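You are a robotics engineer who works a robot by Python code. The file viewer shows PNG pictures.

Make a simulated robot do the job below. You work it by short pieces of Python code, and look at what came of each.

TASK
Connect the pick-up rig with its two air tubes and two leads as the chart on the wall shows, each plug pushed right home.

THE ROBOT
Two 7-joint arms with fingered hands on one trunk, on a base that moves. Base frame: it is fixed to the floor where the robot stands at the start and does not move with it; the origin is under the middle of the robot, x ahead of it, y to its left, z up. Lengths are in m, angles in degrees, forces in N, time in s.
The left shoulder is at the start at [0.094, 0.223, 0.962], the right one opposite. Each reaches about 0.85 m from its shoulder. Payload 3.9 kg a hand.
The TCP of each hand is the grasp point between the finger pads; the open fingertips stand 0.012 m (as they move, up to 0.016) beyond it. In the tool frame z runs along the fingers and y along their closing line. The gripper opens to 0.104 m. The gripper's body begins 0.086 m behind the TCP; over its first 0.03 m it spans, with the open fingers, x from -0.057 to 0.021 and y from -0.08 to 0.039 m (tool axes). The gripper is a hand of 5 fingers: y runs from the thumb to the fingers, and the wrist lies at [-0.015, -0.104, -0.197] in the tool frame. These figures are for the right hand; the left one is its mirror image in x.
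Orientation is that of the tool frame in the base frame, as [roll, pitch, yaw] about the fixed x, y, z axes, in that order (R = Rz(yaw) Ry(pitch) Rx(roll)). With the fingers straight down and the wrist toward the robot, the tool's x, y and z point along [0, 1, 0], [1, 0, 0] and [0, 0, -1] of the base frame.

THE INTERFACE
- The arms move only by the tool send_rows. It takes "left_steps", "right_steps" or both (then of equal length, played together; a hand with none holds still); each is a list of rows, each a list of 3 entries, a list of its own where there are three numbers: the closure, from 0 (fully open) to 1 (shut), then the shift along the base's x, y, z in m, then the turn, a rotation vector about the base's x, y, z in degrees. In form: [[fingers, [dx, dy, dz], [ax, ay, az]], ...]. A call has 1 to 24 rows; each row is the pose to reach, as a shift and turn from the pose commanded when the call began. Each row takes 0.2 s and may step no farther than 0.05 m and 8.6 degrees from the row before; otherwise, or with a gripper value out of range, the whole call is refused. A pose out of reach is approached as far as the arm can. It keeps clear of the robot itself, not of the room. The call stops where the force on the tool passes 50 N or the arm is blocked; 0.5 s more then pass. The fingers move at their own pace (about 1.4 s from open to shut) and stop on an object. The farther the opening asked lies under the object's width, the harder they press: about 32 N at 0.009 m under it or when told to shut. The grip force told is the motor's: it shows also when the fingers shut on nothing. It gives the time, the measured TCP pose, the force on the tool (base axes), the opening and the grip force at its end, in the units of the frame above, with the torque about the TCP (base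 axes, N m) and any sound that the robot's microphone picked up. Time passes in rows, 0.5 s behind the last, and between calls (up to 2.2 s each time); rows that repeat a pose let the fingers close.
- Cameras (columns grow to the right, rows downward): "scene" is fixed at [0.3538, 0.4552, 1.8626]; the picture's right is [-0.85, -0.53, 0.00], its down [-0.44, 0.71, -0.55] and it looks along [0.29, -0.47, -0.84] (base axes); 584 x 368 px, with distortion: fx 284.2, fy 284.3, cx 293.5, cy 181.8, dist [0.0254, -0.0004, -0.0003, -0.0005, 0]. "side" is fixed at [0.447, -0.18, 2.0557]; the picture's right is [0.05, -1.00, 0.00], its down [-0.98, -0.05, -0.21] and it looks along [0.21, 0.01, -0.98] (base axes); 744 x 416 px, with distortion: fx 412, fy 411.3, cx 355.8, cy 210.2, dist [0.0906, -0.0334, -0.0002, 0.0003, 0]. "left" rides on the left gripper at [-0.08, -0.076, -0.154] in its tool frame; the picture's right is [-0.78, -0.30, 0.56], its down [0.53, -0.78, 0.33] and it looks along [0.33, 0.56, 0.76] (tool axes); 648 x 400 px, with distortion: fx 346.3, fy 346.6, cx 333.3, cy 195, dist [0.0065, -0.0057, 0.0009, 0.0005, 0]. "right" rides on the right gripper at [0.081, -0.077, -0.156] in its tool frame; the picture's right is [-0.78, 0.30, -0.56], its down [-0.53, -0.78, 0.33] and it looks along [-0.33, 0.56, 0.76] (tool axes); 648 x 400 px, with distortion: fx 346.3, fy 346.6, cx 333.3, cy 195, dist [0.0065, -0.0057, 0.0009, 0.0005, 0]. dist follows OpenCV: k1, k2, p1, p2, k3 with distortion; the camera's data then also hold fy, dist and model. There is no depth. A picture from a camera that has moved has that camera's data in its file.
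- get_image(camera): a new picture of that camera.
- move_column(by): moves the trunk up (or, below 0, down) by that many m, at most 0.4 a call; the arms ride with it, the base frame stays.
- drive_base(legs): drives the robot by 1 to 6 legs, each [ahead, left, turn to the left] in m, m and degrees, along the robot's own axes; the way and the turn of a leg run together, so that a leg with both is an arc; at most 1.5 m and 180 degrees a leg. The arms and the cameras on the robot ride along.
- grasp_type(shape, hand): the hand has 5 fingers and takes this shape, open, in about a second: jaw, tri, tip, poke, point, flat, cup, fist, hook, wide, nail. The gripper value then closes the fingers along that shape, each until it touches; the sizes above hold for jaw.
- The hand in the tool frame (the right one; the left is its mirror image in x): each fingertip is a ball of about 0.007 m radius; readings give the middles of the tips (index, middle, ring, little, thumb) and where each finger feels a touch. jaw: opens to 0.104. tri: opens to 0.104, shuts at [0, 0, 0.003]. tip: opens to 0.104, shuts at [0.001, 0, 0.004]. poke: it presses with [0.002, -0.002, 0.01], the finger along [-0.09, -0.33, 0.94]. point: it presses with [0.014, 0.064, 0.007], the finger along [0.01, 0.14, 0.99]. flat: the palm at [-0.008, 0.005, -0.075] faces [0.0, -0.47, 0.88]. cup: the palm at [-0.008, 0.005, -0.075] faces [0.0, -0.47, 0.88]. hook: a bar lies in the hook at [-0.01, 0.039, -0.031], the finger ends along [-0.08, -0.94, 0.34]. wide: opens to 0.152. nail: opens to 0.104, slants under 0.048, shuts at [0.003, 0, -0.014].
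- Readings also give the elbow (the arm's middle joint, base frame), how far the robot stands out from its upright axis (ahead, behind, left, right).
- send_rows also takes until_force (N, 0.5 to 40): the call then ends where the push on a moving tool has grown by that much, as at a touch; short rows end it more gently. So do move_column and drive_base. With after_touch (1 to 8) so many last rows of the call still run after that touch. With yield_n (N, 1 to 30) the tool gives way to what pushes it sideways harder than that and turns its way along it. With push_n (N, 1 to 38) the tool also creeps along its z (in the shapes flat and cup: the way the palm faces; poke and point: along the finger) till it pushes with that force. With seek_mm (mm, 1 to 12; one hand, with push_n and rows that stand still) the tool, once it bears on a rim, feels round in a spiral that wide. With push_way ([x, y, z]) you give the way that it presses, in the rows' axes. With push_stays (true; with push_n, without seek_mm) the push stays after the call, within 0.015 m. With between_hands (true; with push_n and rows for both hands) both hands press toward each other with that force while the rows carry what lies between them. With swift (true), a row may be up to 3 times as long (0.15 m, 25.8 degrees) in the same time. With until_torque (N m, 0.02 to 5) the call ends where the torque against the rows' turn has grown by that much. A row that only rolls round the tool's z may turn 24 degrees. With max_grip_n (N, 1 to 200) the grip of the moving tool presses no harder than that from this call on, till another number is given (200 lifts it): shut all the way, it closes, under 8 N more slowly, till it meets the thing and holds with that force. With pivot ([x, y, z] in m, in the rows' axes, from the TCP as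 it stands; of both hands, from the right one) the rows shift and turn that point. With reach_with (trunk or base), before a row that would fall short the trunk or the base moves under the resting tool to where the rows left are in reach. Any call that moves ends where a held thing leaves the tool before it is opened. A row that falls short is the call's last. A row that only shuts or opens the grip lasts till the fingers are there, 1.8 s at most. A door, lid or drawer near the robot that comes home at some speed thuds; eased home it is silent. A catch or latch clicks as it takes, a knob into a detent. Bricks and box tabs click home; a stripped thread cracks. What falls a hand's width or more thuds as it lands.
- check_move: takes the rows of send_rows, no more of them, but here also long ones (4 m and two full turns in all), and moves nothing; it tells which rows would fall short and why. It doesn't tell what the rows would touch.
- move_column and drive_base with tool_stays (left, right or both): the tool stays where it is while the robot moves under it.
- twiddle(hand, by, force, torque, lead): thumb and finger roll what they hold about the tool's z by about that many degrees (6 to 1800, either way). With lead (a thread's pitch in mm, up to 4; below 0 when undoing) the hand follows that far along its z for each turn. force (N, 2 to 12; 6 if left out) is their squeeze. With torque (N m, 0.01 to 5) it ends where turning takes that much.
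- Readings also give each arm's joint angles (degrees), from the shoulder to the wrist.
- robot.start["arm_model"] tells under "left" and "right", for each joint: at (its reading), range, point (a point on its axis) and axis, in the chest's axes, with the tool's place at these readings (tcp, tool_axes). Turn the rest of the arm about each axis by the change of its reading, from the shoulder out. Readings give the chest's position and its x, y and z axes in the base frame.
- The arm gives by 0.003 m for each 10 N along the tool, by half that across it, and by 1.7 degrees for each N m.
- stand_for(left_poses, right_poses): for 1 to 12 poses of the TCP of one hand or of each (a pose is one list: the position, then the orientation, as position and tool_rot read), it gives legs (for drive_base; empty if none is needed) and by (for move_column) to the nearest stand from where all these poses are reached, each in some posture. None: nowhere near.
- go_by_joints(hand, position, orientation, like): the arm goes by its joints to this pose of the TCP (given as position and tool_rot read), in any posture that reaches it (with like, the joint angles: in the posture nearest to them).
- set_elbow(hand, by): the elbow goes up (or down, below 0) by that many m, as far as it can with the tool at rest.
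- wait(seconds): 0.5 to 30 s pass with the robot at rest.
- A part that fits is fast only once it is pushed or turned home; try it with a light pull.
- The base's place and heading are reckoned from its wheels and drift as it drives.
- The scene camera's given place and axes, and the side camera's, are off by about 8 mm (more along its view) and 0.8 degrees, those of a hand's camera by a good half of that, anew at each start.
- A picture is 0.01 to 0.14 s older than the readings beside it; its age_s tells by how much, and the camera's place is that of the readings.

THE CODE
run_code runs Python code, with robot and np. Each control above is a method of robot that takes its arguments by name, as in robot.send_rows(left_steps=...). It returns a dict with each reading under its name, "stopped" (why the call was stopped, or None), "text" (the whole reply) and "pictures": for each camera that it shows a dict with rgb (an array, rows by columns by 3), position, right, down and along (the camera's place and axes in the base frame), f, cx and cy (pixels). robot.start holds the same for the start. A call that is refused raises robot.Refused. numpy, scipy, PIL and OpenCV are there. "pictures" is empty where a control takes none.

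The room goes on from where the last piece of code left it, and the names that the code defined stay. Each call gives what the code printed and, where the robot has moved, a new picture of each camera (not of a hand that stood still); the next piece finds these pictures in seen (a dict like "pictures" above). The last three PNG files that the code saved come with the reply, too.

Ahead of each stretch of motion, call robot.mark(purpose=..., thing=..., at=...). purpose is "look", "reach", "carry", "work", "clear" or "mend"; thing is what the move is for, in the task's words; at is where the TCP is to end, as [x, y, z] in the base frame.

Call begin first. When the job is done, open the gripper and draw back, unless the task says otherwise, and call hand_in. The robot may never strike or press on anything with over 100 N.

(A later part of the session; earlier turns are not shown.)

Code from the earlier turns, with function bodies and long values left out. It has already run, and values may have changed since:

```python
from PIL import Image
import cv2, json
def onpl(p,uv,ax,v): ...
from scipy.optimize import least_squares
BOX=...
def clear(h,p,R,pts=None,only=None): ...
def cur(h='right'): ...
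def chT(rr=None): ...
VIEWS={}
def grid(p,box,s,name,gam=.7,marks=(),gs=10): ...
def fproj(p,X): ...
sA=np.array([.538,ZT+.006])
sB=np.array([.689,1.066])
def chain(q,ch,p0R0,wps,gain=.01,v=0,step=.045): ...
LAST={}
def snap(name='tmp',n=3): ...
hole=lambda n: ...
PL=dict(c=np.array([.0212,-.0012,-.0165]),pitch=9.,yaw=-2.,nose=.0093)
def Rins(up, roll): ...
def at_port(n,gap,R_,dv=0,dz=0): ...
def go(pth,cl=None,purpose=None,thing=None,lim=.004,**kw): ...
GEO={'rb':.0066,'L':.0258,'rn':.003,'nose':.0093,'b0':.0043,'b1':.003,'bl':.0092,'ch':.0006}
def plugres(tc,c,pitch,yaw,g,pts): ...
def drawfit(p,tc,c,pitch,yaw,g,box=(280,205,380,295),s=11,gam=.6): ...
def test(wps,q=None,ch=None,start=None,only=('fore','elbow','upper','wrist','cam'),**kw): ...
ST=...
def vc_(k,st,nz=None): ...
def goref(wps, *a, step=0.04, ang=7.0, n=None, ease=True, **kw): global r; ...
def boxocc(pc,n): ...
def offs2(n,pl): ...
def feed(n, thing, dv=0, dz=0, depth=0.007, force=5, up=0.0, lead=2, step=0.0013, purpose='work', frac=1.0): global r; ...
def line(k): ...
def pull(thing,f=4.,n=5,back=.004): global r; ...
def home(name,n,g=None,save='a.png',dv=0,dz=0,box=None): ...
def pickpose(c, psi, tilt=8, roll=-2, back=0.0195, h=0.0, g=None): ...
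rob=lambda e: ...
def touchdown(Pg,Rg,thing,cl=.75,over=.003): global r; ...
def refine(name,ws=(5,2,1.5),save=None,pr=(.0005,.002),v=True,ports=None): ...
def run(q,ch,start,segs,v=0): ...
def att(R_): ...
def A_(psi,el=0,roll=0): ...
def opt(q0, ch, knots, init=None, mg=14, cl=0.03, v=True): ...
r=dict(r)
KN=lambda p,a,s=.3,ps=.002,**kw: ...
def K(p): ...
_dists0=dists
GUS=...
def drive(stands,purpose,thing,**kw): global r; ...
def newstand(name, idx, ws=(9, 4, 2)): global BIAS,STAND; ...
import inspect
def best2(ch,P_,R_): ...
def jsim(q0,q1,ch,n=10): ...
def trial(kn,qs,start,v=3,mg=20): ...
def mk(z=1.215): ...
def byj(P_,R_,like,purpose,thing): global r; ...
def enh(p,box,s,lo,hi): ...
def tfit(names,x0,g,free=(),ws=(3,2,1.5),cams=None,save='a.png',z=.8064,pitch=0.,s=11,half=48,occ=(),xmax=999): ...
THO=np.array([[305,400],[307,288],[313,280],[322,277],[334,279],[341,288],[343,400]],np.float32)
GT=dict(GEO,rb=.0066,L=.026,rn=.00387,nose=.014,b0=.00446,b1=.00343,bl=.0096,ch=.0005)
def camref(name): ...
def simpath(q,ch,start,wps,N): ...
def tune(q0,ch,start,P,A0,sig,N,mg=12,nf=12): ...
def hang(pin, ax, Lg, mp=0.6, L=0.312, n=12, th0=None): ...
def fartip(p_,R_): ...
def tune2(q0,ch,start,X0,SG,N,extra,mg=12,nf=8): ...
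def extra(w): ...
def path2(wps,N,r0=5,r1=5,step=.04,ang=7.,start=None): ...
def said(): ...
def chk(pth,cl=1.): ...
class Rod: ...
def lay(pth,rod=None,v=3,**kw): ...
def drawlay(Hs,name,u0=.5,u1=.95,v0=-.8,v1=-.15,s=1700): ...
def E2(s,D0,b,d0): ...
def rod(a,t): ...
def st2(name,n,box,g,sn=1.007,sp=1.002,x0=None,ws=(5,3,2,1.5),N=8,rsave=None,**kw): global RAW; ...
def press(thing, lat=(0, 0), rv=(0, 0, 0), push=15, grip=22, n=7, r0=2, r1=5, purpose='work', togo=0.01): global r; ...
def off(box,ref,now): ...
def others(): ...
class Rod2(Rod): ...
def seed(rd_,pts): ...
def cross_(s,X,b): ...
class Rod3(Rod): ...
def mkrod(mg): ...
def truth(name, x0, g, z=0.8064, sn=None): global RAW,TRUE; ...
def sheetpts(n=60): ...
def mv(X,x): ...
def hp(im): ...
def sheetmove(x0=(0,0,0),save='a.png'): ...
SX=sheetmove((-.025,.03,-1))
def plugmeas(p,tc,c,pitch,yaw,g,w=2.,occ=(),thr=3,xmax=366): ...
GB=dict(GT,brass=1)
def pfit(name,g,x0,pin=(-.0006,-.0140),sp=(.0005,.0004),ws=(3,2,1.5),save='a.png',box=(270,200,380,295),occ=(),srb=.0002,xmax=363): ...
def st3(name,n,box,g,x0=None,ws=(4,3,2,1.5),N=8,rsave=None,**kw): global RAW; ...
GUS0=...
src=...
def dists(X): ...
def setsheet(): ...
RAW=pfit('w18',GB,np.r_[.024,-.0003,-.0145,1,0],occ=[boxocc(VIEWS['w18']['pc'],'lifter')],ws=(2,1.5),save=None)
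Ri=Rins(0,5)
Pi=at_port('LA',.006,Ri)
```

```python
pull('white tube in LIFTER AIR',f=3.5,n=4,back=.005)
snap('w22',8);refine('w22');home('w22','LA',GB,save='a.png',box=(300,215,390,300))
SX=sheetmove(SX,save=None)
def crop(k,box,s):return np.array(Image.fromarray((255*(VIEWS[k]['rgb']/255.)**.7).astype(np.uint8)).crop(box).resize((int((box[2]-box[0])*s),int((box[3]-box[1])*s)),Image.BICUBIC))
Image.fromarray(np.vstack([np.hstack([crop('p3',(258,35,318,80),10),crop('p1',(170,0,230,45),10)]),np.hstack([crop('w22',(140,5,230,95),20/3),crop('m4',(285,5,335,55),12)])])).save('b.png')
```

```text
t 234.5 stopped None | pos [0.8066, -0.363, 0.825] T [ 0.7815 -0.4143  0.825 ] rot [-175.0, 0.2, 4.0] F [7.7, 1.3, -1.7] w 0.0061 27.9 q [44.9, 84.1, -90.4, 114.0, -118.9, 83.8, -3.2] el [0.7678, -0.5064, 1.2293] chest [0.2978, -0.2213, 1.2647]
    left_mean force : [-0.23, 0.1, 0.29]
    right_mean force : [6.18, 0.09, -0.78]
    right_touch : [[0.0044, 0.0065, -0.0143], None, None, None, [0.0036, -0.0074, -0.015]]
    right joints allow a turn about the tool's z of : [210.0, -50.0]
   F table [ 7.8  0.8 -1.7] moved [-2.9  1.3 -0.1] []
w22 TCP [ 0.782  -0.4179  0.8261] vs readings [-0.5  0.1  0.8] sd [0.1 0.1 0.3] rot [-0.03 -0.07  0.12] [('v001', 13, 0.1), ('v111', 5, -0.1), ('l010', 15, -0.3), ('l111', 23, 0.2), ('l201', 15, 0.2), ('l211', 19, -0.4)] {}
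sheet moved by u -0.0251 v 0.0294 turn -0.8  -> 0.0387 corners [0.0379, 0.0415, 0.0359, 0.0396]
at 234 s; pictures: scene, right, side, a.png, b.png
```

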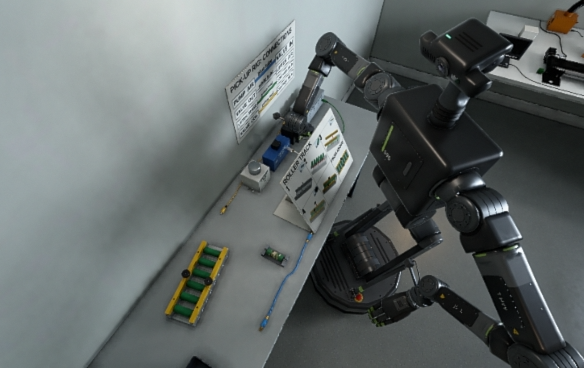

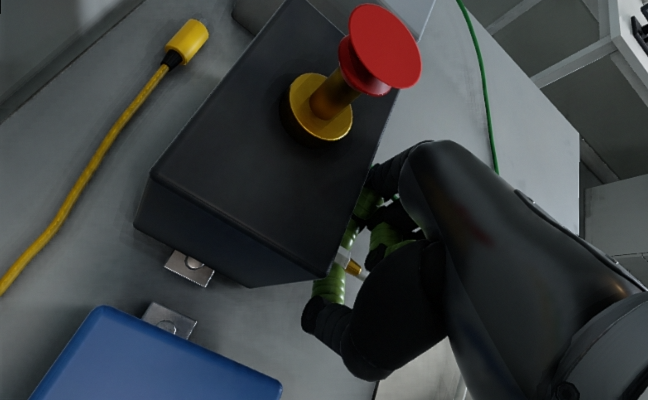

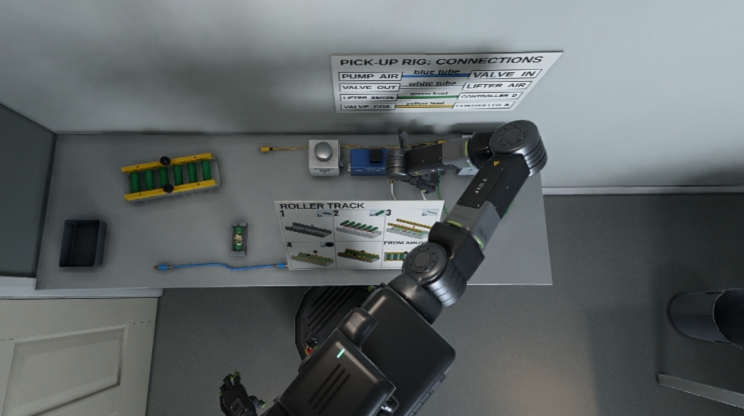

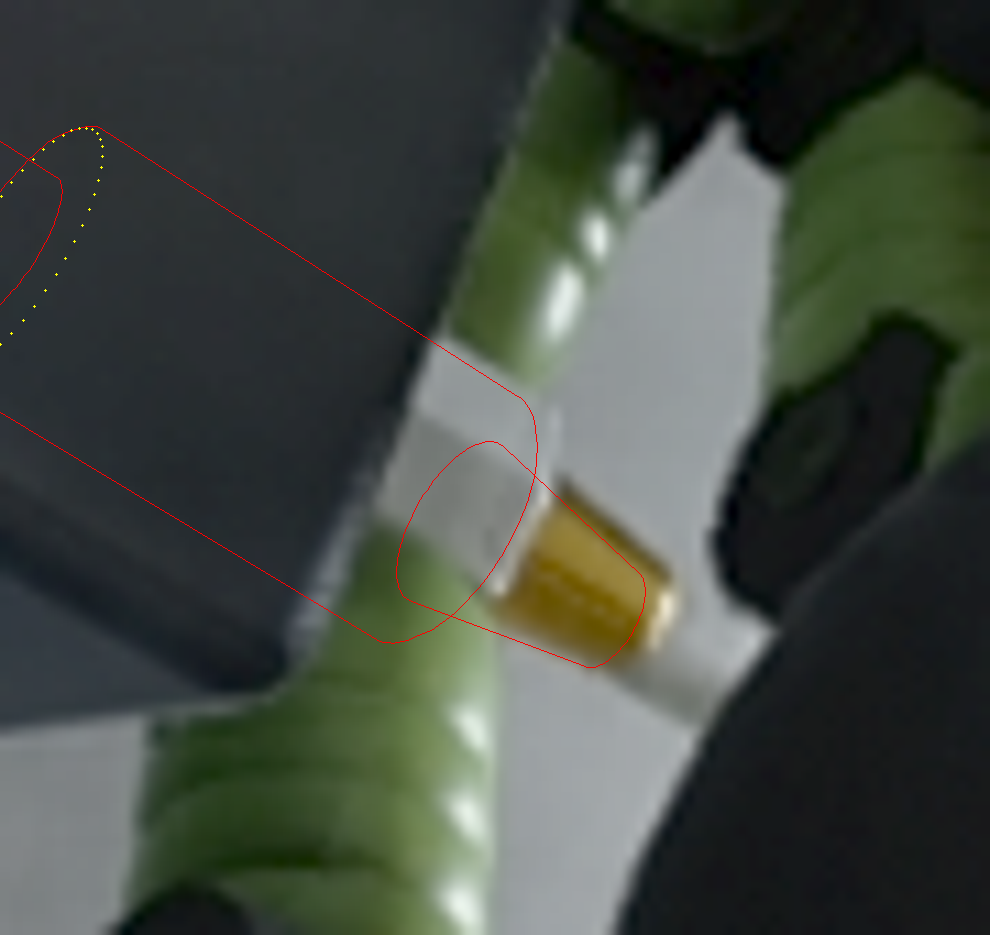

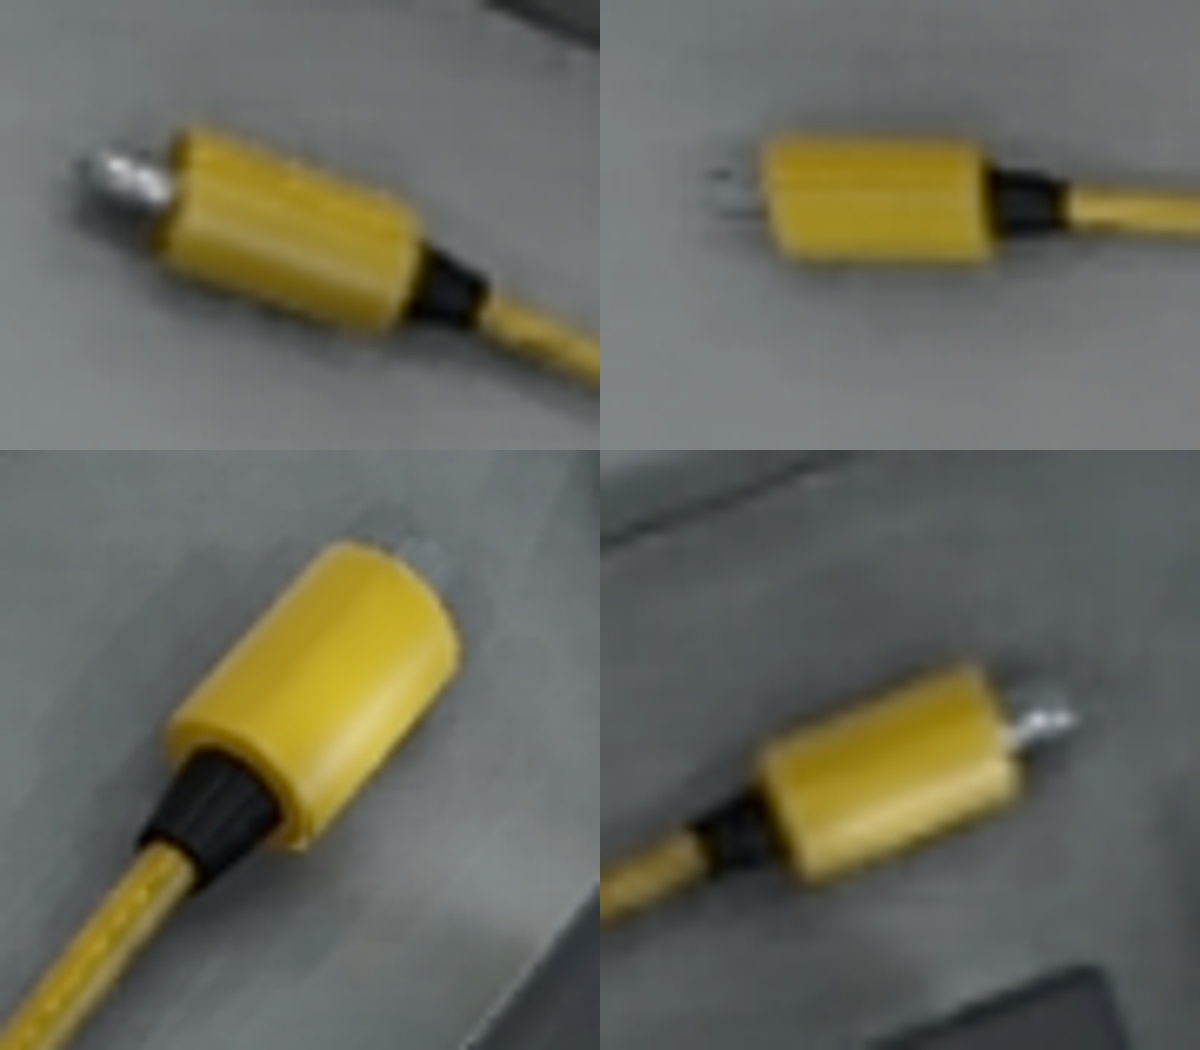

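```python
pc3=vc_('p3',ST);f0=onpl(pc3,(275.5,54),2,.8075);f1_=onpl(pc3,(299,62),2,.8075);print(f0,f1_)
GY=dict(GEO,rb=.0078,L=.026,rn=.0028,nose=.009,b0=.0048,b1=.003,bl=.0098,ch=.0009)
cY,psY,g_=tfit(['p3'],(f0[0],f0[1],90),GY,free=('rb','L','b0','b1','bl'),cams=[pc3],z=.8075,half=30,s=16,save='b.png')
pc=VIEWS['w22']['pc'];f0=onpl(pc,(197,29),2,.8075);f1_=onpl(pc,(175,55),2,.8075);print(f0,f1_)
cY2,_,g2=tfit(['w22'],(f0[0],f0[1],-85),GY,free=('rb','L','b0','b1','bl'),z=.8075,half=40,s=12,ws=(4,3,2,1.5))
grid(VIEWS['p3'],(210,0,430,100),6,'c.png',gam=.55,marks=[fproj(pc3,[u_,v_,.7996])[0] for u_ in (.935,.945,.955) for v_ in np.arange(-.06,.14,.02)])
```

```text
[0.8945 0.0751 0.8075] [0.8959 0.0485 0.8075]
['p3'] front [0.8948 0.0743 0.8075] psi 90.2 {'rb': 0.00658, 'L': 0.02369, 'b0': 0.00468, 'b1': 0.00295, 'bl': 0.00924} rms 0.70
[ 0.9127 -0.5109  0.8075] [ 0.9116 -0.4858  0.8075]
['w22'] front [ 0.9124 -0.5115  0.8075] psi -88.1 {'rb': 0.00691, 'L': 0.02576, 'b0': 0.00432, 'b1': 0.00306, 'bl': 0.01006} rms 0.64
at 234 s; pictures: b.png, a.png, c.png
```

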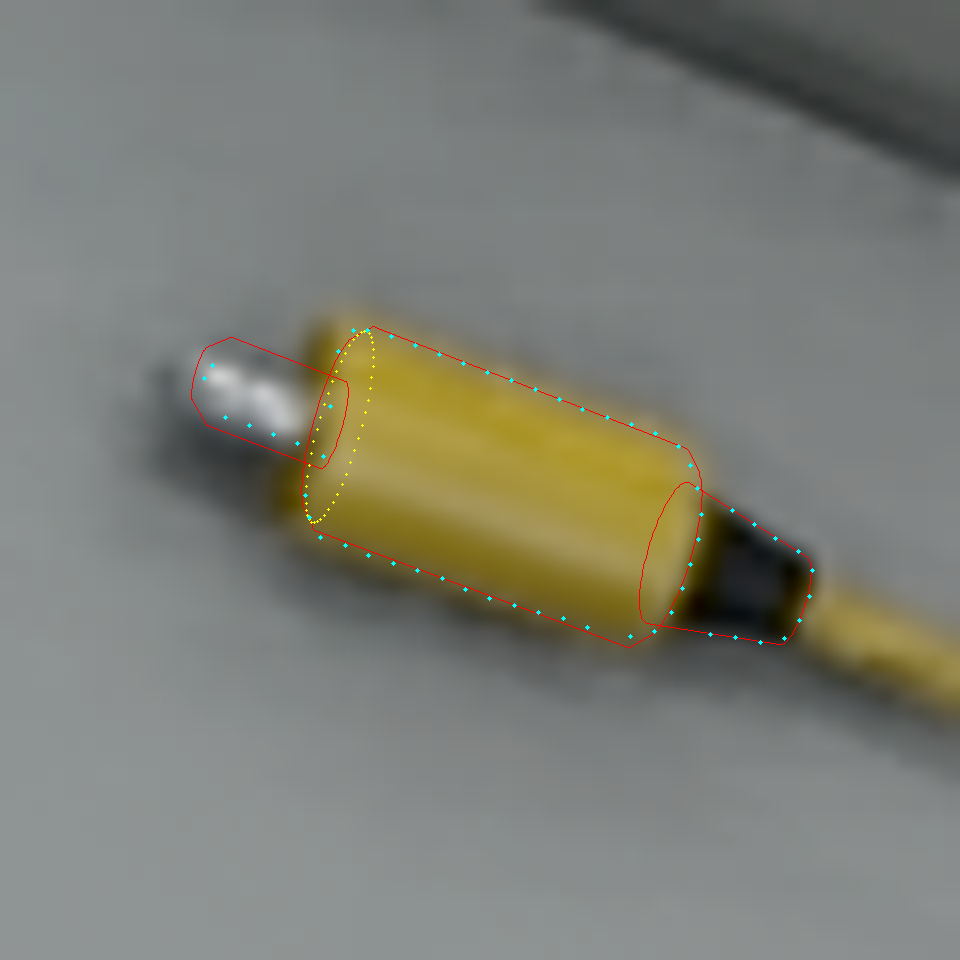

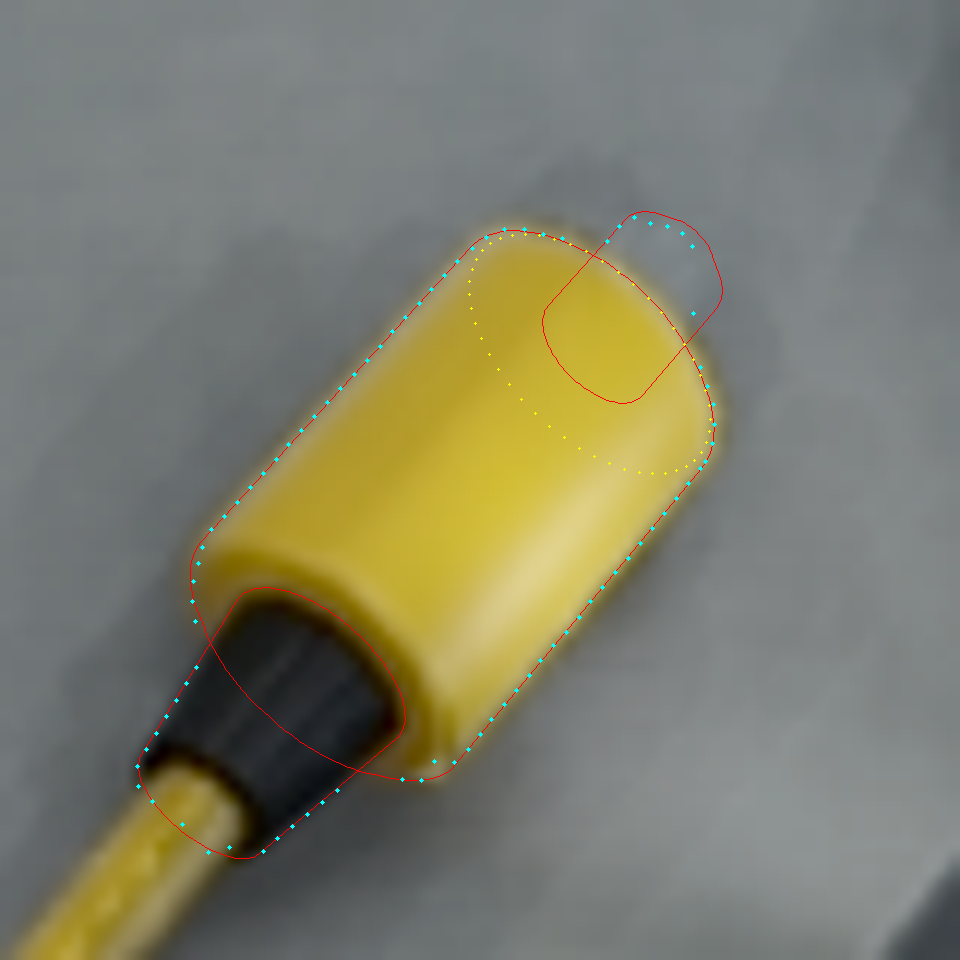

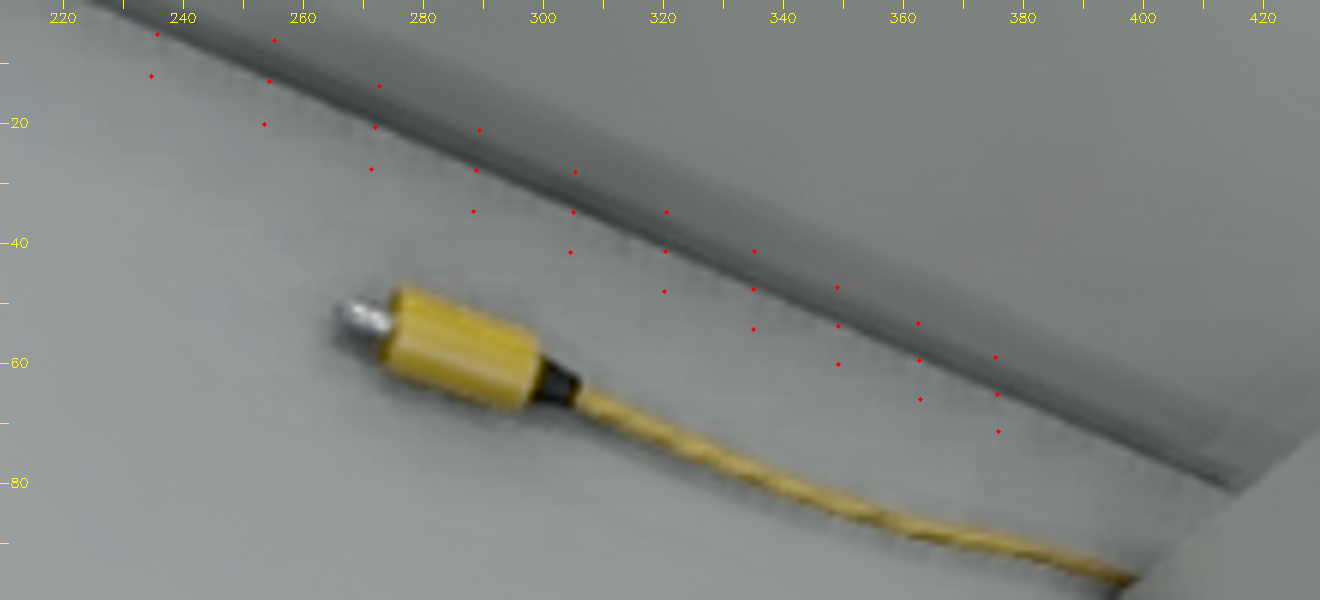

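```python
GY=dict(GEO,rb=.0068,L=.026,rn=.0026,nose=.009,b0=.0044,b1=.003,bl=.0098,ch=.0009)
cY=np.array([.8955,.0755]);Pg,Rg=pickpose(cY-[.002,0],90,2,-3,back=.0185);print(Pg,best2(chT(),Pg,Rg),clear('right',Pg,Rg))
q0=np.array(r['right_joint angles']);ch=chT()
wpY=[((.777,-.416,.87),A_(0,0,6)),((.78,-.36,.92),A_(5,0,9)),((.80,-.22,.95),A_(25,1,12)),((.85,-.06,.94),A_(60,2,8)),(Pg+[-.008,-.008,.07],A_(86,2,0)),(Pg+[0,0,.018],Rg)]
qY=chain(q0,ch,cur(),wpY,v=2);print(qY);test(wpY);qg=chain(qY[0],ch,wpY[-1],[(Pg,Rg)])[0]
PLs=dict(PL);PL.update(c=np.array([.022,-.001,-.013]),pitch=-2.,yaw=-1.,nose=.009)
kn=[KN(Pg+[-.002,0,.06],(90,3,0),2,.003,near=True,cl=.01),KN((.885,.01,1.02),(85,20,10),8,.006),KN((.88,-.10,1.21),(75,40,20),12,.006),KN((.875,-.27,1.36),(55,55,25),15,.006),KN((.87,-.44,1.44),(30,60,20),15,.006),
    KN((.85,-.52,1.50),(15,60,10),15,.005),KN((.76,-.60,1.48),(10,55,5),15,.005),KN((.75,-.60,1.38),(10,45,10),12,.008),KN((.775,-.47,1.25),(5,25,25),10,.01),KN((.785,-.36,1.08),(3,8,18),6,.008),KN((.78,-.295,.92),(0,2,10),2,.003,near=True,cl=.015),KN((.768,-.281,.8265),(0,2,6),.5,.002,near=True,cl=.01)]
WY,QY=opt(qg,ch,kn,mg=14);print(chain(qg,ch,(Pg,Rg),WY,v=3))
```

```text
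[0.895  0.054  0.7929] [([74, 18, -122, 55, -130, 57, -65], (0.061, 'elbow', 'sheet'), 25, [0.74, -0.21, 1.17])] (0.007, 'hand', 'wall')
   0 [ 0.78 -0.42  0.85] [  46.   87.  -89.  118. -117.   86.   -4.] [ 0.73 -0.57  1.24] (0.05, 'wrist', 'sheet')
   2 [ 0.78 -0.37  0.92] [  52.   88.  -81.  125. -112.   96.   -6.] [ 0.73 -0.57  1.25] (0.059, 'cam', 'wall')
   4 [ 0.79 -0.28  0.94] [  58.   76.  -76.  123. -112.  105.  -12.] [ 0.76 -0.52  1.22] (0.063, 'cam', 'wall')
   6 [ 0.81 -0.2   0.95] [  62.   63.  -76.  115. -116.  109.  -23.] [ 0.78 -0.45  1.19] (0.066, 'cam', 'wall')
   8 [ 0.83 -0.12  0.95] [  67.   52.  -79.  105. -124.  107.  -39.] [ 0.79 -0.39  1.18] (0.071, 'cam', 'wall')
   10 [ 0.85 -0.05  0.94] [  70.   43.  -83.   93. -130.  100.  -55.] [ 0.79 -0.34  1.18] (0.078, 'cam', 'wall')
   12 [0.87 0.02 0.9 ] [  70.   32.  -88.   77. -138.   87.  -69.] [ 0.77 -0.28  1.17] (0.073, 'upper', 'sheet')
   14 [0.89 0.05 0.83] [  66.   25.  -93.   62. -145.   71.  -75.] [ 0.75 -0.25  1.14] (0.044, 'upper', 'sheet')
   15 [0.9  0.05 0.81] [  65.   23.  -95.   58. -147.   68.  -75.] [ 0.74 -0.24  1.13] (0.034, 'upper', 'sheet')
(array([  64.5503,   22.8252,  -94.7832,   58.3449, -147.0799,   67.6749,  -75.2159]), (0.034, 'upper', 'sheet'), 6, np.float64(0.0))
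   rows 18 q [  65.   23.  -95.   58. -147.   68.  -75.] el [ 0.74 -0.24  1.13] (0.034, 'upper', 'sheet') (0.007, 'hand', 'wall') miss 0.000
    [0.893 0.054 0.853] [90, 3, 0] [67, 27, -90, 66, -145, 72, -78] el [ 0.76 -0.26  1.15] (0.007, 'hand', 'wall')
    [0.874 0.01  1.02 ] [88, 19, -1] [73, 48, -79, 102, -143, 84, -69] el [ 0.79 -0.36  1.2 ] (0.027, 'hand', 'wall')
    [ 0.874 -0.1    1.21 ] [77, 37, 4] [82, 72, -60, 123, -124, 89, -65] el [ 0.78 -0.49  1.26] (0.029, 'hand', 'wall')
    [ 0.875 -0.27   1.36 ] [56, 51, 11] [92, 95, -41, 124, -104, 94, -66] el [ 0.7  -0.6   1.28] (0.034, 'hand', 'wall')
    [ 0.87 -0.44  1.44] [33, 62, 14] [94, 111, -29, 119, -105, 99, -68] el [ 0.62 -0.66  1.27] (0.055, 'hand', 'wall')
    [ 0.85  -0.52   1.499] [32, 72, 3] [91, 118, -20, 116, -111, 97, -70] el [ 0.58 -0.68  1.28] (0.086, 'hand', 'wall')
    [ 0.76 -0.6   1.48] [31, 71, -7] [99, 133, -18, 121, -106, 101, -76] el [ 0.5  -0.7   1.25] (0.183, 'hand', 'wall')
    [ 0.759 -0.597  1.386] [19, 62, 14] [113, 137, -32, 124, -98, 104, -81] el [ 0.49 -0.69  1.19] (0.175, 'hand', 'wall')
    [ 0.783 -0.468  1.249] [8, 25, 31] [85, 134, -46, 130, -80, 102, -52] el [ 0.5  -0.69  1.3 ] (0.132, 'cam', 'wall')
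    [ 0.789 -0.361  1.079] [4, 2, 24] [66, 105, -62, 131, -88, 101, -20] el [ 0.66 -0.63  1.3 ] (0.051, 'cam', 'wall')
    [ 0.78  -0.295  0.92 ] [0, 2, 11] [58, 76, -81, 121, -108, 102, 4] el [ 0.76 -0.52  1.22] (0.051, 'hand', 'coil')
    [ 0.768 -0.281  0.827] [0, 2, 6] [51, 64, -87, 109, -116, 98, 8] el [ 0.77 -0.47  1.16] (0.021, 'hand', 'valve')
   0 [0.89 0.05 0.81] [  65.   24.  -95.   59. -146.   67.  -75.] [ 0.75 -0.24  1.13] (0.038, 'upper', 'sheet')
   3 [0.88 0.04 0.93] [  73.   37.  -91.   85. -142.   77.  -71.] [ 0.78 -0.3   1.19] (0.075, 'wrist', 'sheet')
   6 [0.87 0.   1.05] [  80.   51.  -84.  106. -139.   82.  -66.] [ 0.8  -0.38  1.23] (0.087, 'elbow', 'wall')
   9 [ 0.87 -0.06  1.15] [  86.   65.  -75.  118. -130.   86.  -63.] [ 0.79 -0.45  1.26] (0.096, 'elbow', 'wall')
   12 [ 0.87 -0.13  1.24] [  93.   78.  -66.  125. -119.   89.  -62.] [ 0.76 -0.52  1.28] (0.118, 'cam', 'wall')
   15 [ 0.88 -0.22  1.33] [  99.   89.  -56.  125. -109.   93.  -64.] [ 0.72 -0.58  1.28] (0.123, 'cam', 'wall')
   18 [ 0.87 -0.32  1.39] [ 105.   98.  -47.  123. -105.   99.  -66.] [ 0.68 -0.62  1.27] (0.138, 'cam', 'wall')
   21 [ 0.87 -0.43  1.44] [ 107.  105.  -37.  119. -109.  106.  -70.] [ 0.65 -0.64  1.26] (0.163, 'cam', 'wall')
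   24 [ 0.85 -0.53  1.5 ] [ 104.  106.  -22.  116. -121.  110.  -77.] [ 0.64 -0.65  1.26] (0.175, 'upper', 'sheet')
   27 [ 0.76 -0.6   1.48] [ 105.  121.  -14.  121. -114.  114.  -81.] [ 0.57 -0.68  1.24] (0.19, 'upper', 'sheet')
   30 [ 0.76 -0.59  1.36] [ 118.  132.  -34.  125. -100.  114.  -81.] [ 0.52 -0.68  1.18] (0.183, 'upper', 'sheet')
   33 [ 0.78 -0.51  1.29] [104. 131. -43. 130. -89. 114. -61.] [ 0.52 -0.69  1.23] (0.18, 'cam', 'wall')
   36 [ 0.79 -0.44  1.21] [ 93. 123. -55. 133. -85. 112. -42.] [ 0.57 -0.68  1.27] (0.11, 'cam', 'wall')
   39 [ 0.79 -0.37  1.11] [ 79. 108. -68. 133. -89. 106. -23.] [ 0.65 -0.65  1.29] (0.062, 'cam', 'wall')
   42 [ 0.79 -0.32  1.  ] [  67.   90.  -77.  129. -100.  102.   -5.] [ 0.73 -0.58  1.26] (0.053, 'cam', 'wall')
   45 [ 0.78 -0.29  0.88] [  57.   71.  -86.  117. -111.   99.    6.] [ 0.77 -0.5   1.2 ] (0.045, 'wrist', 'sheet')
   47 [ 0.77 -0.28  0.83] [  52.   64.  -89.  109. -116.   97.    9.] [ 0.77 -0.47  1.17] (0.038, 'wrist', 'sheet')
(array([  52.3394,   63.7286,  -88.7847,  109.4342, -115.5818,   96.8243,    8.5377]), (0.036, 'wrist', 'sheet'), 1, np.float64(0.0))
at 234 s; pictures: none, as the robot has not moved
```

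```python
P_,R_=cur();pth=[(P_,R_),(P_+[0,0,.012],R_),(np.array([.779,-.414,.865]),A_(0,0,6)),(np.array([.778,-.40,.89]),A_(1,0,7))]
go(pth,[.77]*4,'clear','white tube in LIFTER AIR')
snap('w23',6);refine('w23');home('w23','LA',GT,save='a.png')
```

```text
t 237.6 stopped None | pos [0.7963, -0.3458, 0.8924] T [ 0.7723 -0.3965  0.8924] rot [-173.3, -0.1, 4.4] F [0.0, 0.2, 0.4] w 0.0243 0.1 q [49.2, 89.9, -84.7, 123.6, -114.0, 91.4, -4.0] el [0.7582, -0.5281, 1.2523] chest [0.2967, -0.2209, 1.2646]
    right joints allow a turn about the tool's z of : [350.0, -60.0]
   now [ 0.773  -0.3999  0.8924] aim [ 0.778 -0.4    0.89 ] elbow [ 0.72 -0.58  1.25] (0.05, 'wrist', 'sheet')
w23 TCP [ 0.7739 -0.3999  0.8922] vs readings [ 0.4  0.2 -0. ] sd [0.1 0.1 0.3] rot [-0.    0.01  0.09] [('v001', 13, 0.2), ('v101', 8, 0.2), ('v111', 13, -0.0), ('l010', 16, -0.2), ('l111', 26, 0.1), ('l201', 20, 0.4), ('l211', 20, -0.1), ('c101', 22, 0.3), ('c211', 9, 0.0)] {}
at 238 s; pictures: scene, right, side, a.png
```

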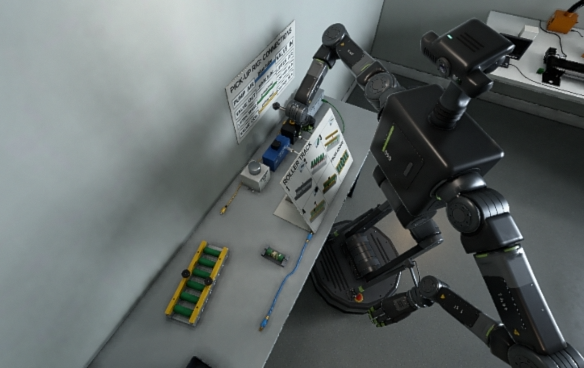

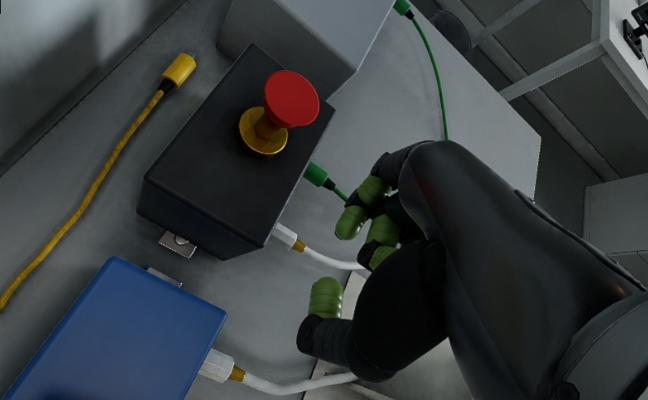

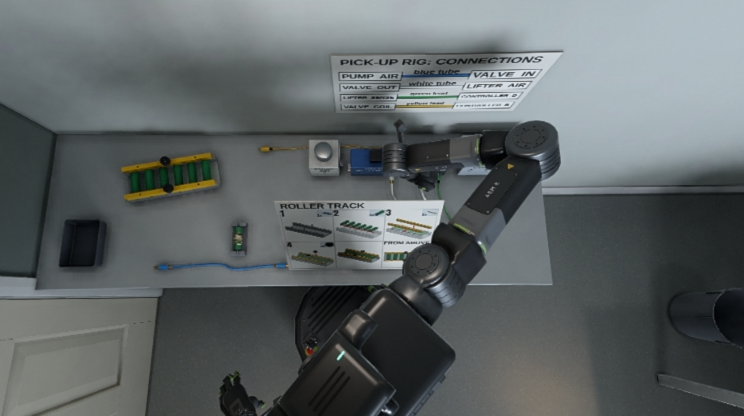

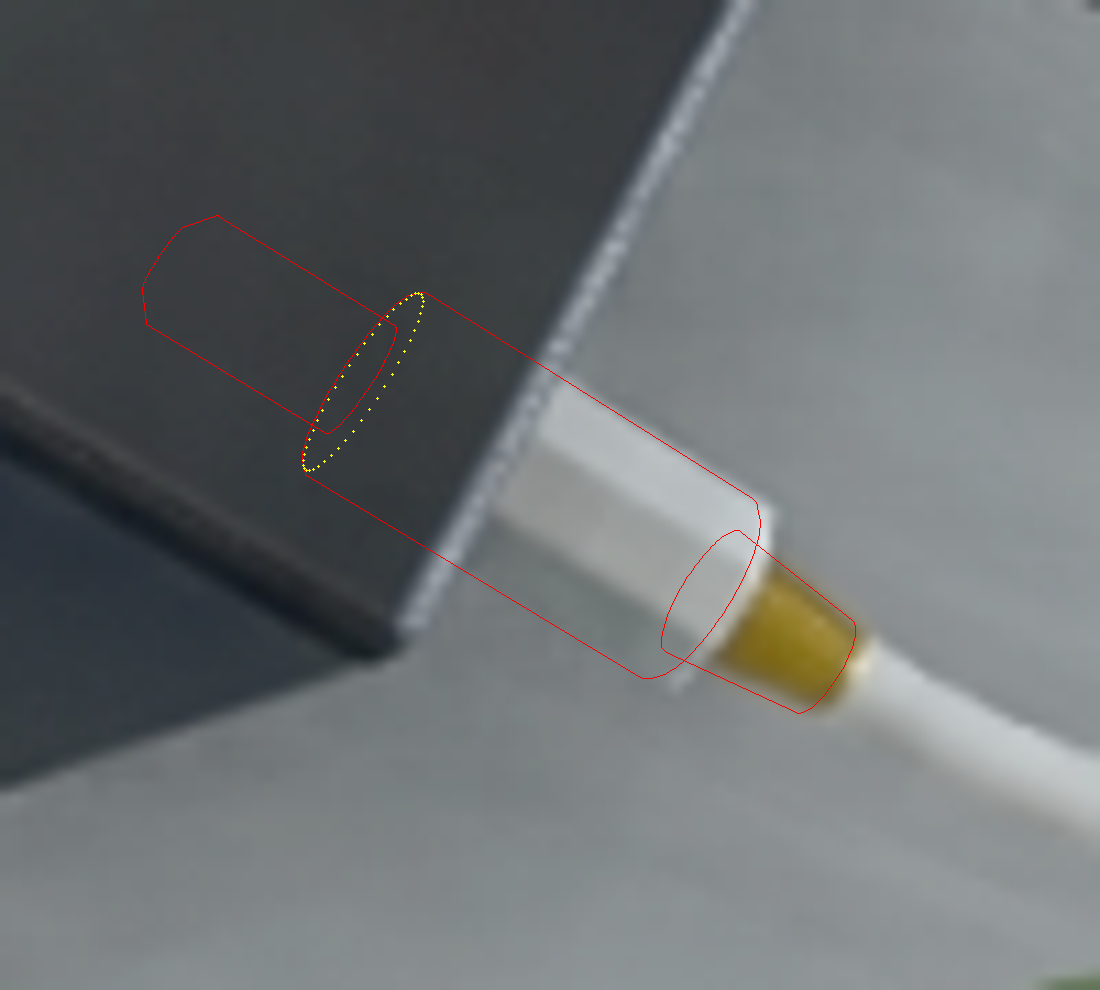

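```python
def seatgap(name,n,g,box,s=12,half=34):
    p=VIEWS[name];pc=p['pc'];oc=(boxocc(pc,box),);x=np.zeros(3)
    C_=lambda x:(hole(n)+[-x[0],x[1],0],x[2]*1000)
    for w in (3,2,1.5):
        pts=plugmeas(p,pc,C_(x)[0],0,C_(x)[1],g,w,occ=oc,xmax=999);pts.pop('nose',None)
        x=least_squares(lambda x:np.r_[rob(plugres(pc,C_(x)[0],0,C_(x)[1],g,pts)/.4),x[2]/.002],x,x_scale=.001).x
    m=fproj(pc,hole(n)-[.022,0,0])[0].round().astype(int);bx=(int(m[0]-half),int(m[1]-half),int(m[0]+half),int(m[1]+half));im=drawfit(p,pc,C_(x)[0],0,C_(x)[1],g,box=bx,s=s)
    for uv in np.vstack(list(pts.values())):cv2.circle(im,tuple(((uv+.5-bx[:2])*s).round().astype(int).tolist()),2,(0,255,255),-1)
    print(name,n,'front stands %.1f mm off the face, side %.1f mm, yaw %.1f'%(x[0]*1000,x[1]*1000,x[2]*1000));return im
GG=dict(GY,L=.0262,rb=.0067,bl=.0099)
ims=[seatgap('w23','VO',GB,'valve',8),seatgap('w23','LA',GB,'lifter',8),seatgap('w23','LS',GG,'lifter',8),seatgap('w15','VO',GB,'valve',8)]
seatgap('w15','LS',GG,'lifter');seatgap('w18','LS',GG,'lifter')
Image.fromarray(np.vstack([np.hstack(ims[:2]),np.hstack(ims[2:])])).save('a.png')
```

```text
w23 VO front stands 0.3 mm off the face, side -0.1 mm, yaw 0.9
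w23 LA front stands 0.7 mm off the face, side 0.3 mm, yaw 1.0
w23 LS front stands 1.2 mm off the face, side 0.1 mm, yaw 0.8
w15 VO front stands 0.2 mm off the face, side 0.2 mm, yaw 0.1
w15 LS front stands 1.4 mm off the face, side 0.1 mm, yaw 1.1
w18 LS front stands 1.3 mm off the face, side 0.2 mm, yaw 1.0
at 238 s; pictures: a.png
```

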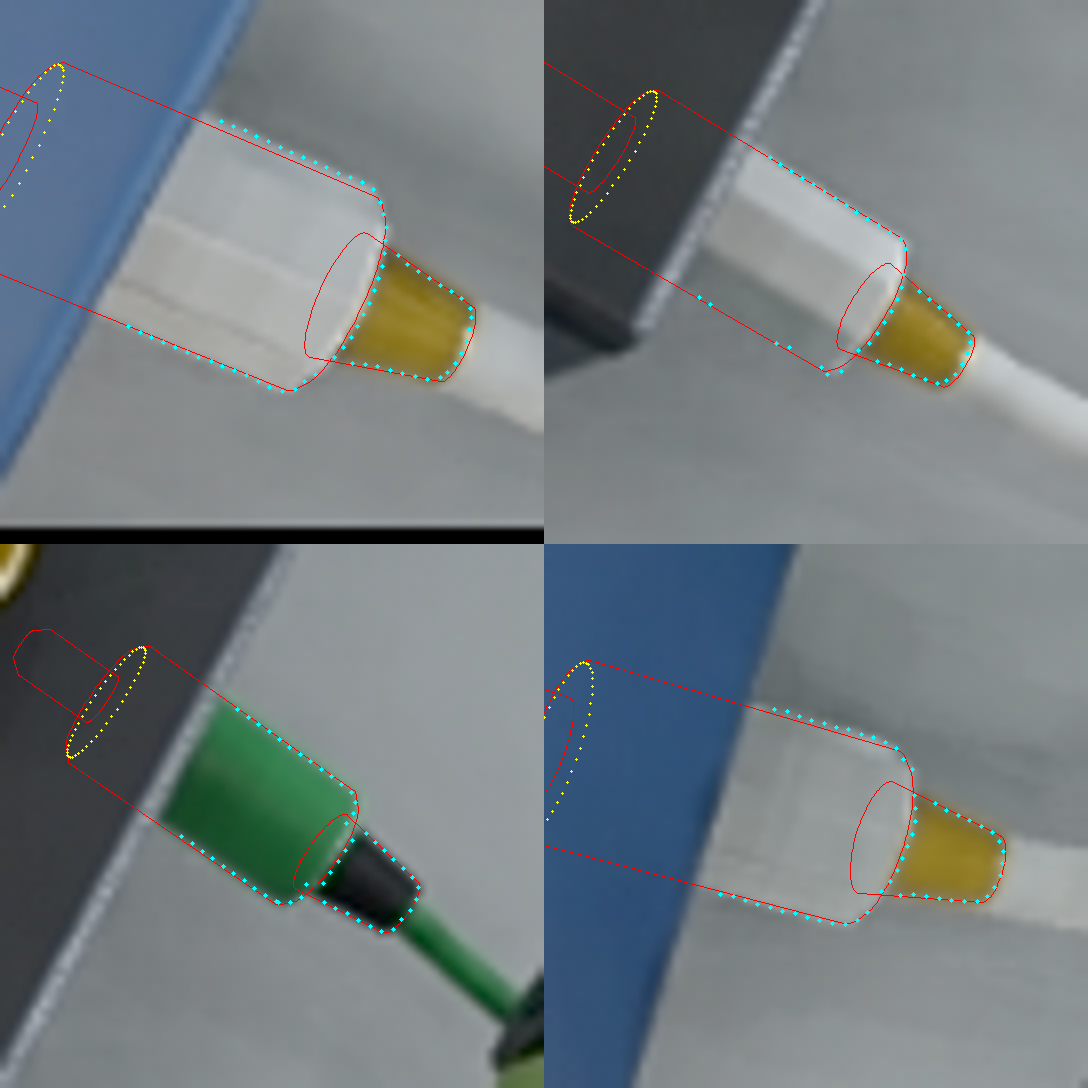

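```python
Pg,Rg=pickpose(cY-[.002,0],90,2,-3,back=.0185)
wpY=[((.785,-.32,.935),A_(12,0,11)),((.805,-.20,.95),A_(32,1,12)),((.85,-.06,.935),A_(62,2,7)),(Pg+[-.008,-.008,.07],A_(86,2,-1)),(Pg+[0,0,.018],Rg)]
test(wpY);pth=path2(wpY,19,2,4,ang=7.5,step=.042);chk(pth,.75);go(pth,.75,'reach','yellow lead');said()
snap('y1',10);refine('y1',save='b.png')
cY,psY,_=tfit(['y1'],(cY[0],cY[1],90),GY,occ=(THO,),ws=(7,4,2,1.5))
_=tfit(['y1'],(cY[0],cY[1],psY),GY,free=('rb','rn','nose','L','b0','b1','bl'),occ=(THO,),ws=(2,1.5))
```

```text
rows 16 q [  64.   23.  -94.   58. -147.   68.  -75.] el [ 0.74 -0.24  1.13] (0.033, 'upper', 'sheet') (0.007, 'hand', 'wall') miss 0.000
   max step 0.039 turn 6.4
   check: every row is in reach
right fingertips at the last pose, as now bent (base frame): [[0.907, 0.117, 0.824], [0.884, 0.103, 0.857], [0.881, 0.087, 0.864], [0.881, 0.075, 0.87], [0.868, 0.114, 0.823]]
t 242.4 stopped None | pos [0.8899, 0.1157, 0.8093] T [0.8955 0.058  0.8093] rot [177.1, -1.6, 94.0] F [-1.8, -0.2, -0.4] w 0.0258 0.0 q [64.8, 23.3, -95.1, 58.7, -146.8, 67.5, -75.4] el [0.7585, -0.1863, 1.1284] chest [0.2955, -0.2181, 1.2626]
    right_touch : [[0.0024, 0.0579, -0.0387], None, None, None, None]
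    right joints allow a turn about the tool's z of : [40.0, -60.0]
   now [0.897  0.0543 0.8093] aim [0.895  0.054  0.8109] elbow [ 0.74 -0.24  1.13] (0.033, 'upper', 'sheet')
    []
y1 TCP [0.8971 0.0541 0.8092] vs readings [0. 0. 0.] sd [0.5 0.5 0.5] rot [0. 0. 0.] [] {}
['y1'] front [0.8977 0.0772 0.8064] psi 91.3 {} rms 1.03
['y1'] front [0.8977 0.0773 0.8064] psi 90.8 {'rb': 0.00707, 'rn': 0.00253, 'nose': 0.00847, 'L': 0.0261, 'b0': 0.00543, 'b1': 0.00325, 'bl': 0.00956} rms 0.61
at 242 s; pictures: scene, right, side, b.png, a.png
```

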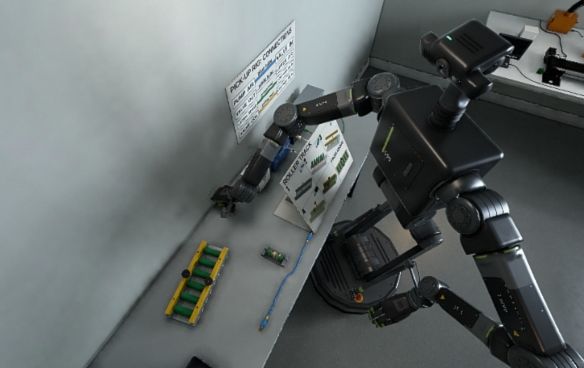

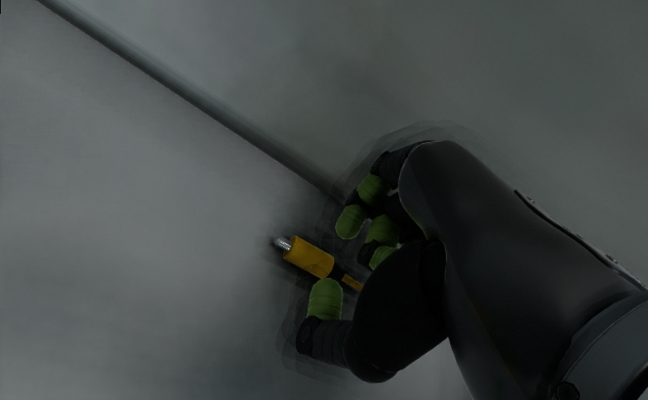

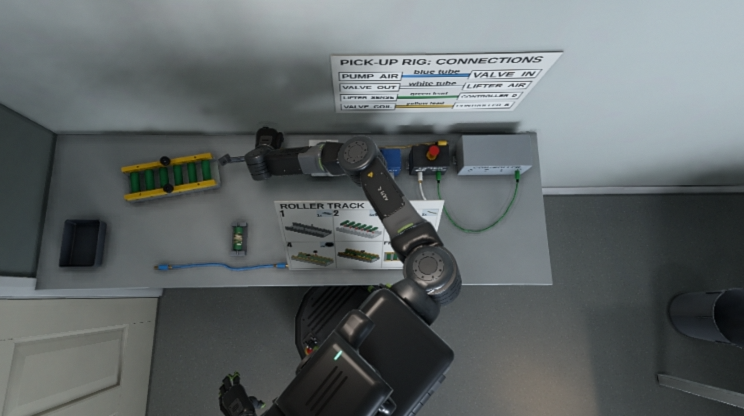

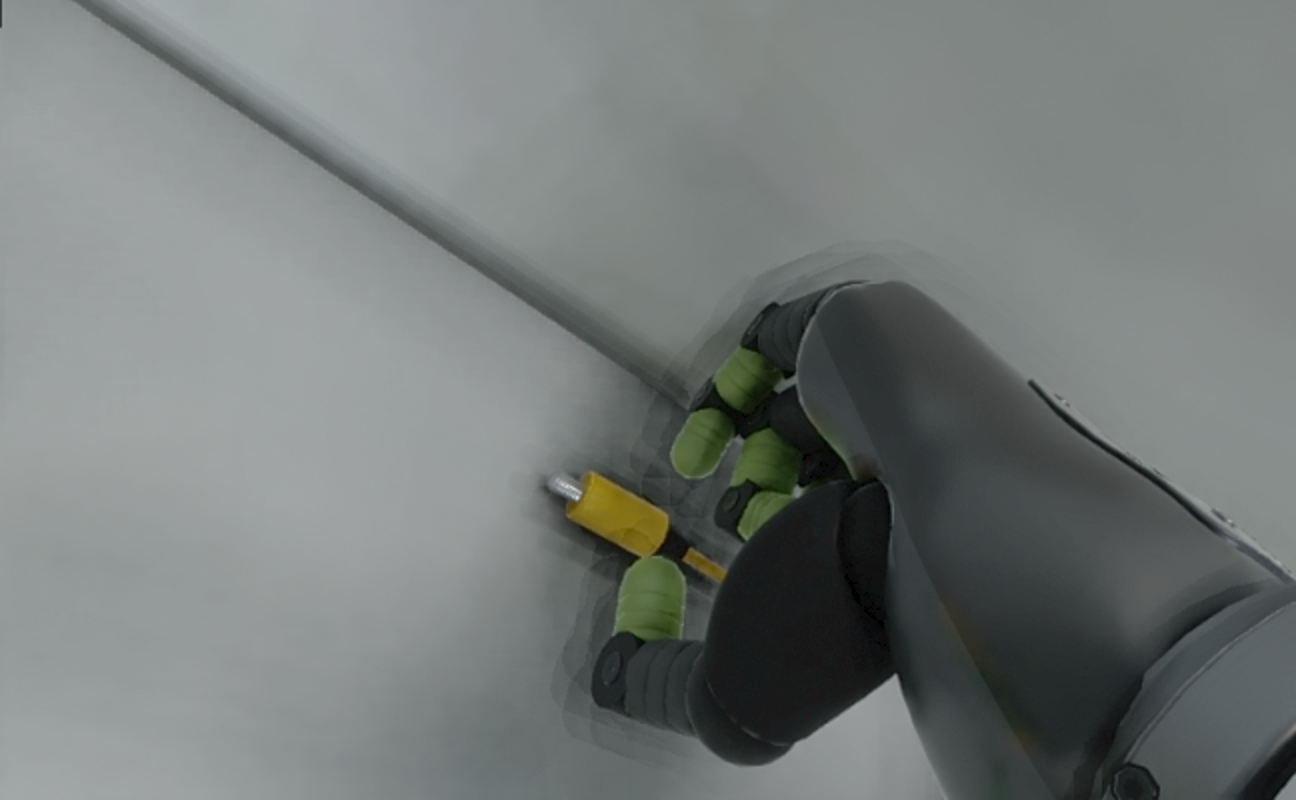

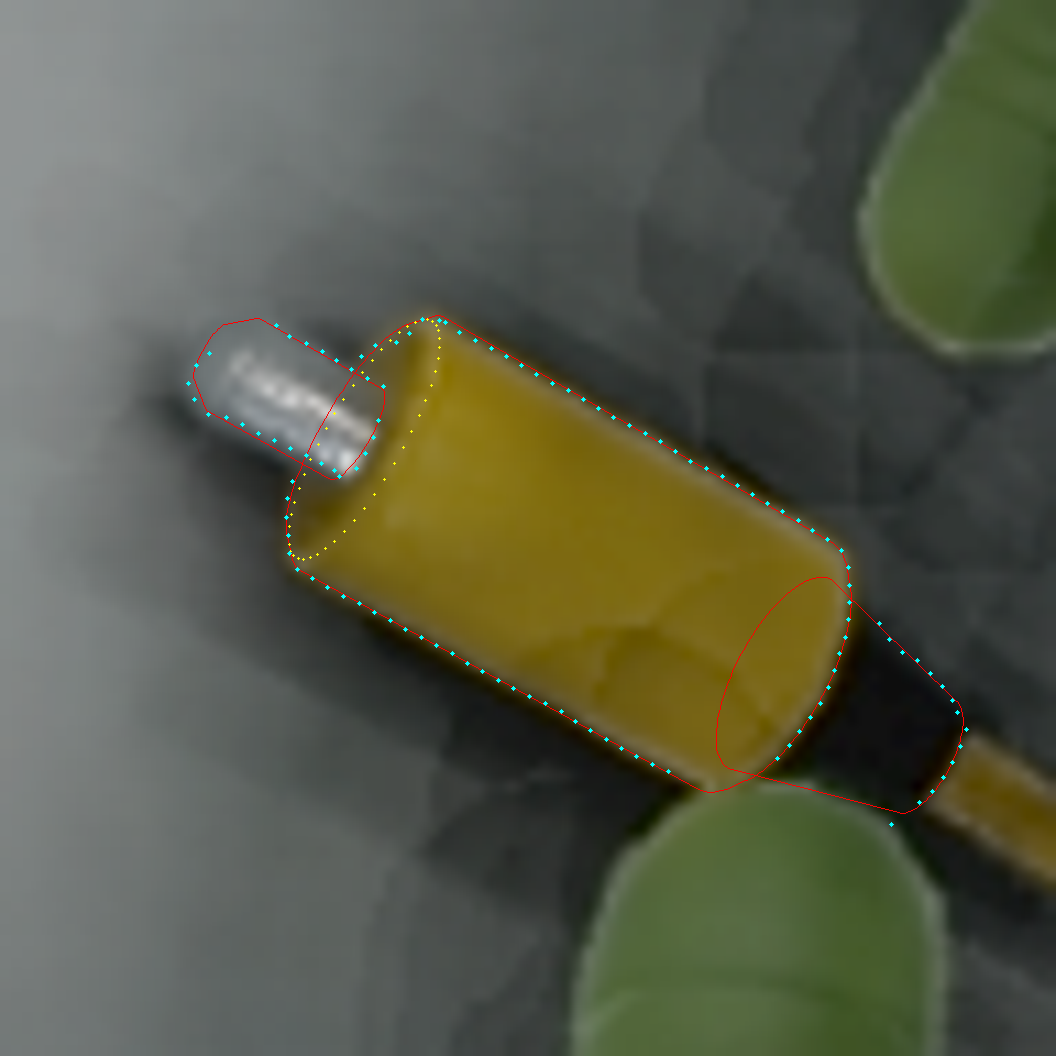

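```python
GY.update(rb=.00705,rn=.00253,nose=.0085,tip=.009,L=.0261,b0=.005,b1=.0031,bl=.0097)
BOX['wall']=([.947,-2,0],[2,2,3])
camref('y1');Pg,Rg=pickpose(cY,90.5,2,-4,back=.0185);Pg[0]=LAST['ref'][0][0]-.0022;print(Pg)
touchdown(Pg,Rg,'yellow lead',cl=.755)
snap('y2',6);camref('y2');c2,ps2,_=tfit(['y2'],(cY[0],cY[1],psY),GY,occ=(THO,),z=.8066,save='b.png');P_,R_=LAST['ref'];print('plug in tool',(R_.T@(c2-P_)).round(4))
```

```text
ref [0.8971 0.0541 0.8092] [90, 2, -3] readings [0.897  0.0543 0.8093]
[0.8949 0.0556 0.7929]
t 244.2 stopped stopped in row 5 (right hand): the force on the tool changed by as much as was asked; the commanded pose now lies on the row's line, as far along as the tool got | pos [0.8876, 0.1173, 0.7946] T [0.8933 0.0597 0.7946] rot [175.9, -1.9, 94.5] F [0.5, -0.1, 1.3] w 0.026 0.1 q [63.4, 22.0, -96.0, 56.7, -148.8, 65.7, -73.8] el [0.749, -0.1866, 1.1247] chest [0.2957, -0.2183, 1.2626]
    right_touch : [None, None, None, None, [-0.0027, -0.0227, -0.0066]]
    right joints allow a turn about the tool's z of : [40.0, -60.0]
    stopped in row 5 (right hand) : the force on the tool changed by as much as was asked; the commanded pose now lies on the row's line, as far along as the tool got
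   now [0.8948 0.0561 0.7946] aim [0.8949 0.0556 0.7899] elbow [ 0.74 -0.24  1.12] (0.025, 'upper', 'sheet')
   ref [0.8944 0.0554 0.7943] [91, 2, -4] readings [0.8948 0.0561 0.7946]
['y2'] front [0.8967 0.078  0.8066] psi 91.2 {} rms 0.71
plug in tool [ 0.0229  0.0034 -0.0114]
at 244 s; pictures: scene, right, side, b.png
```

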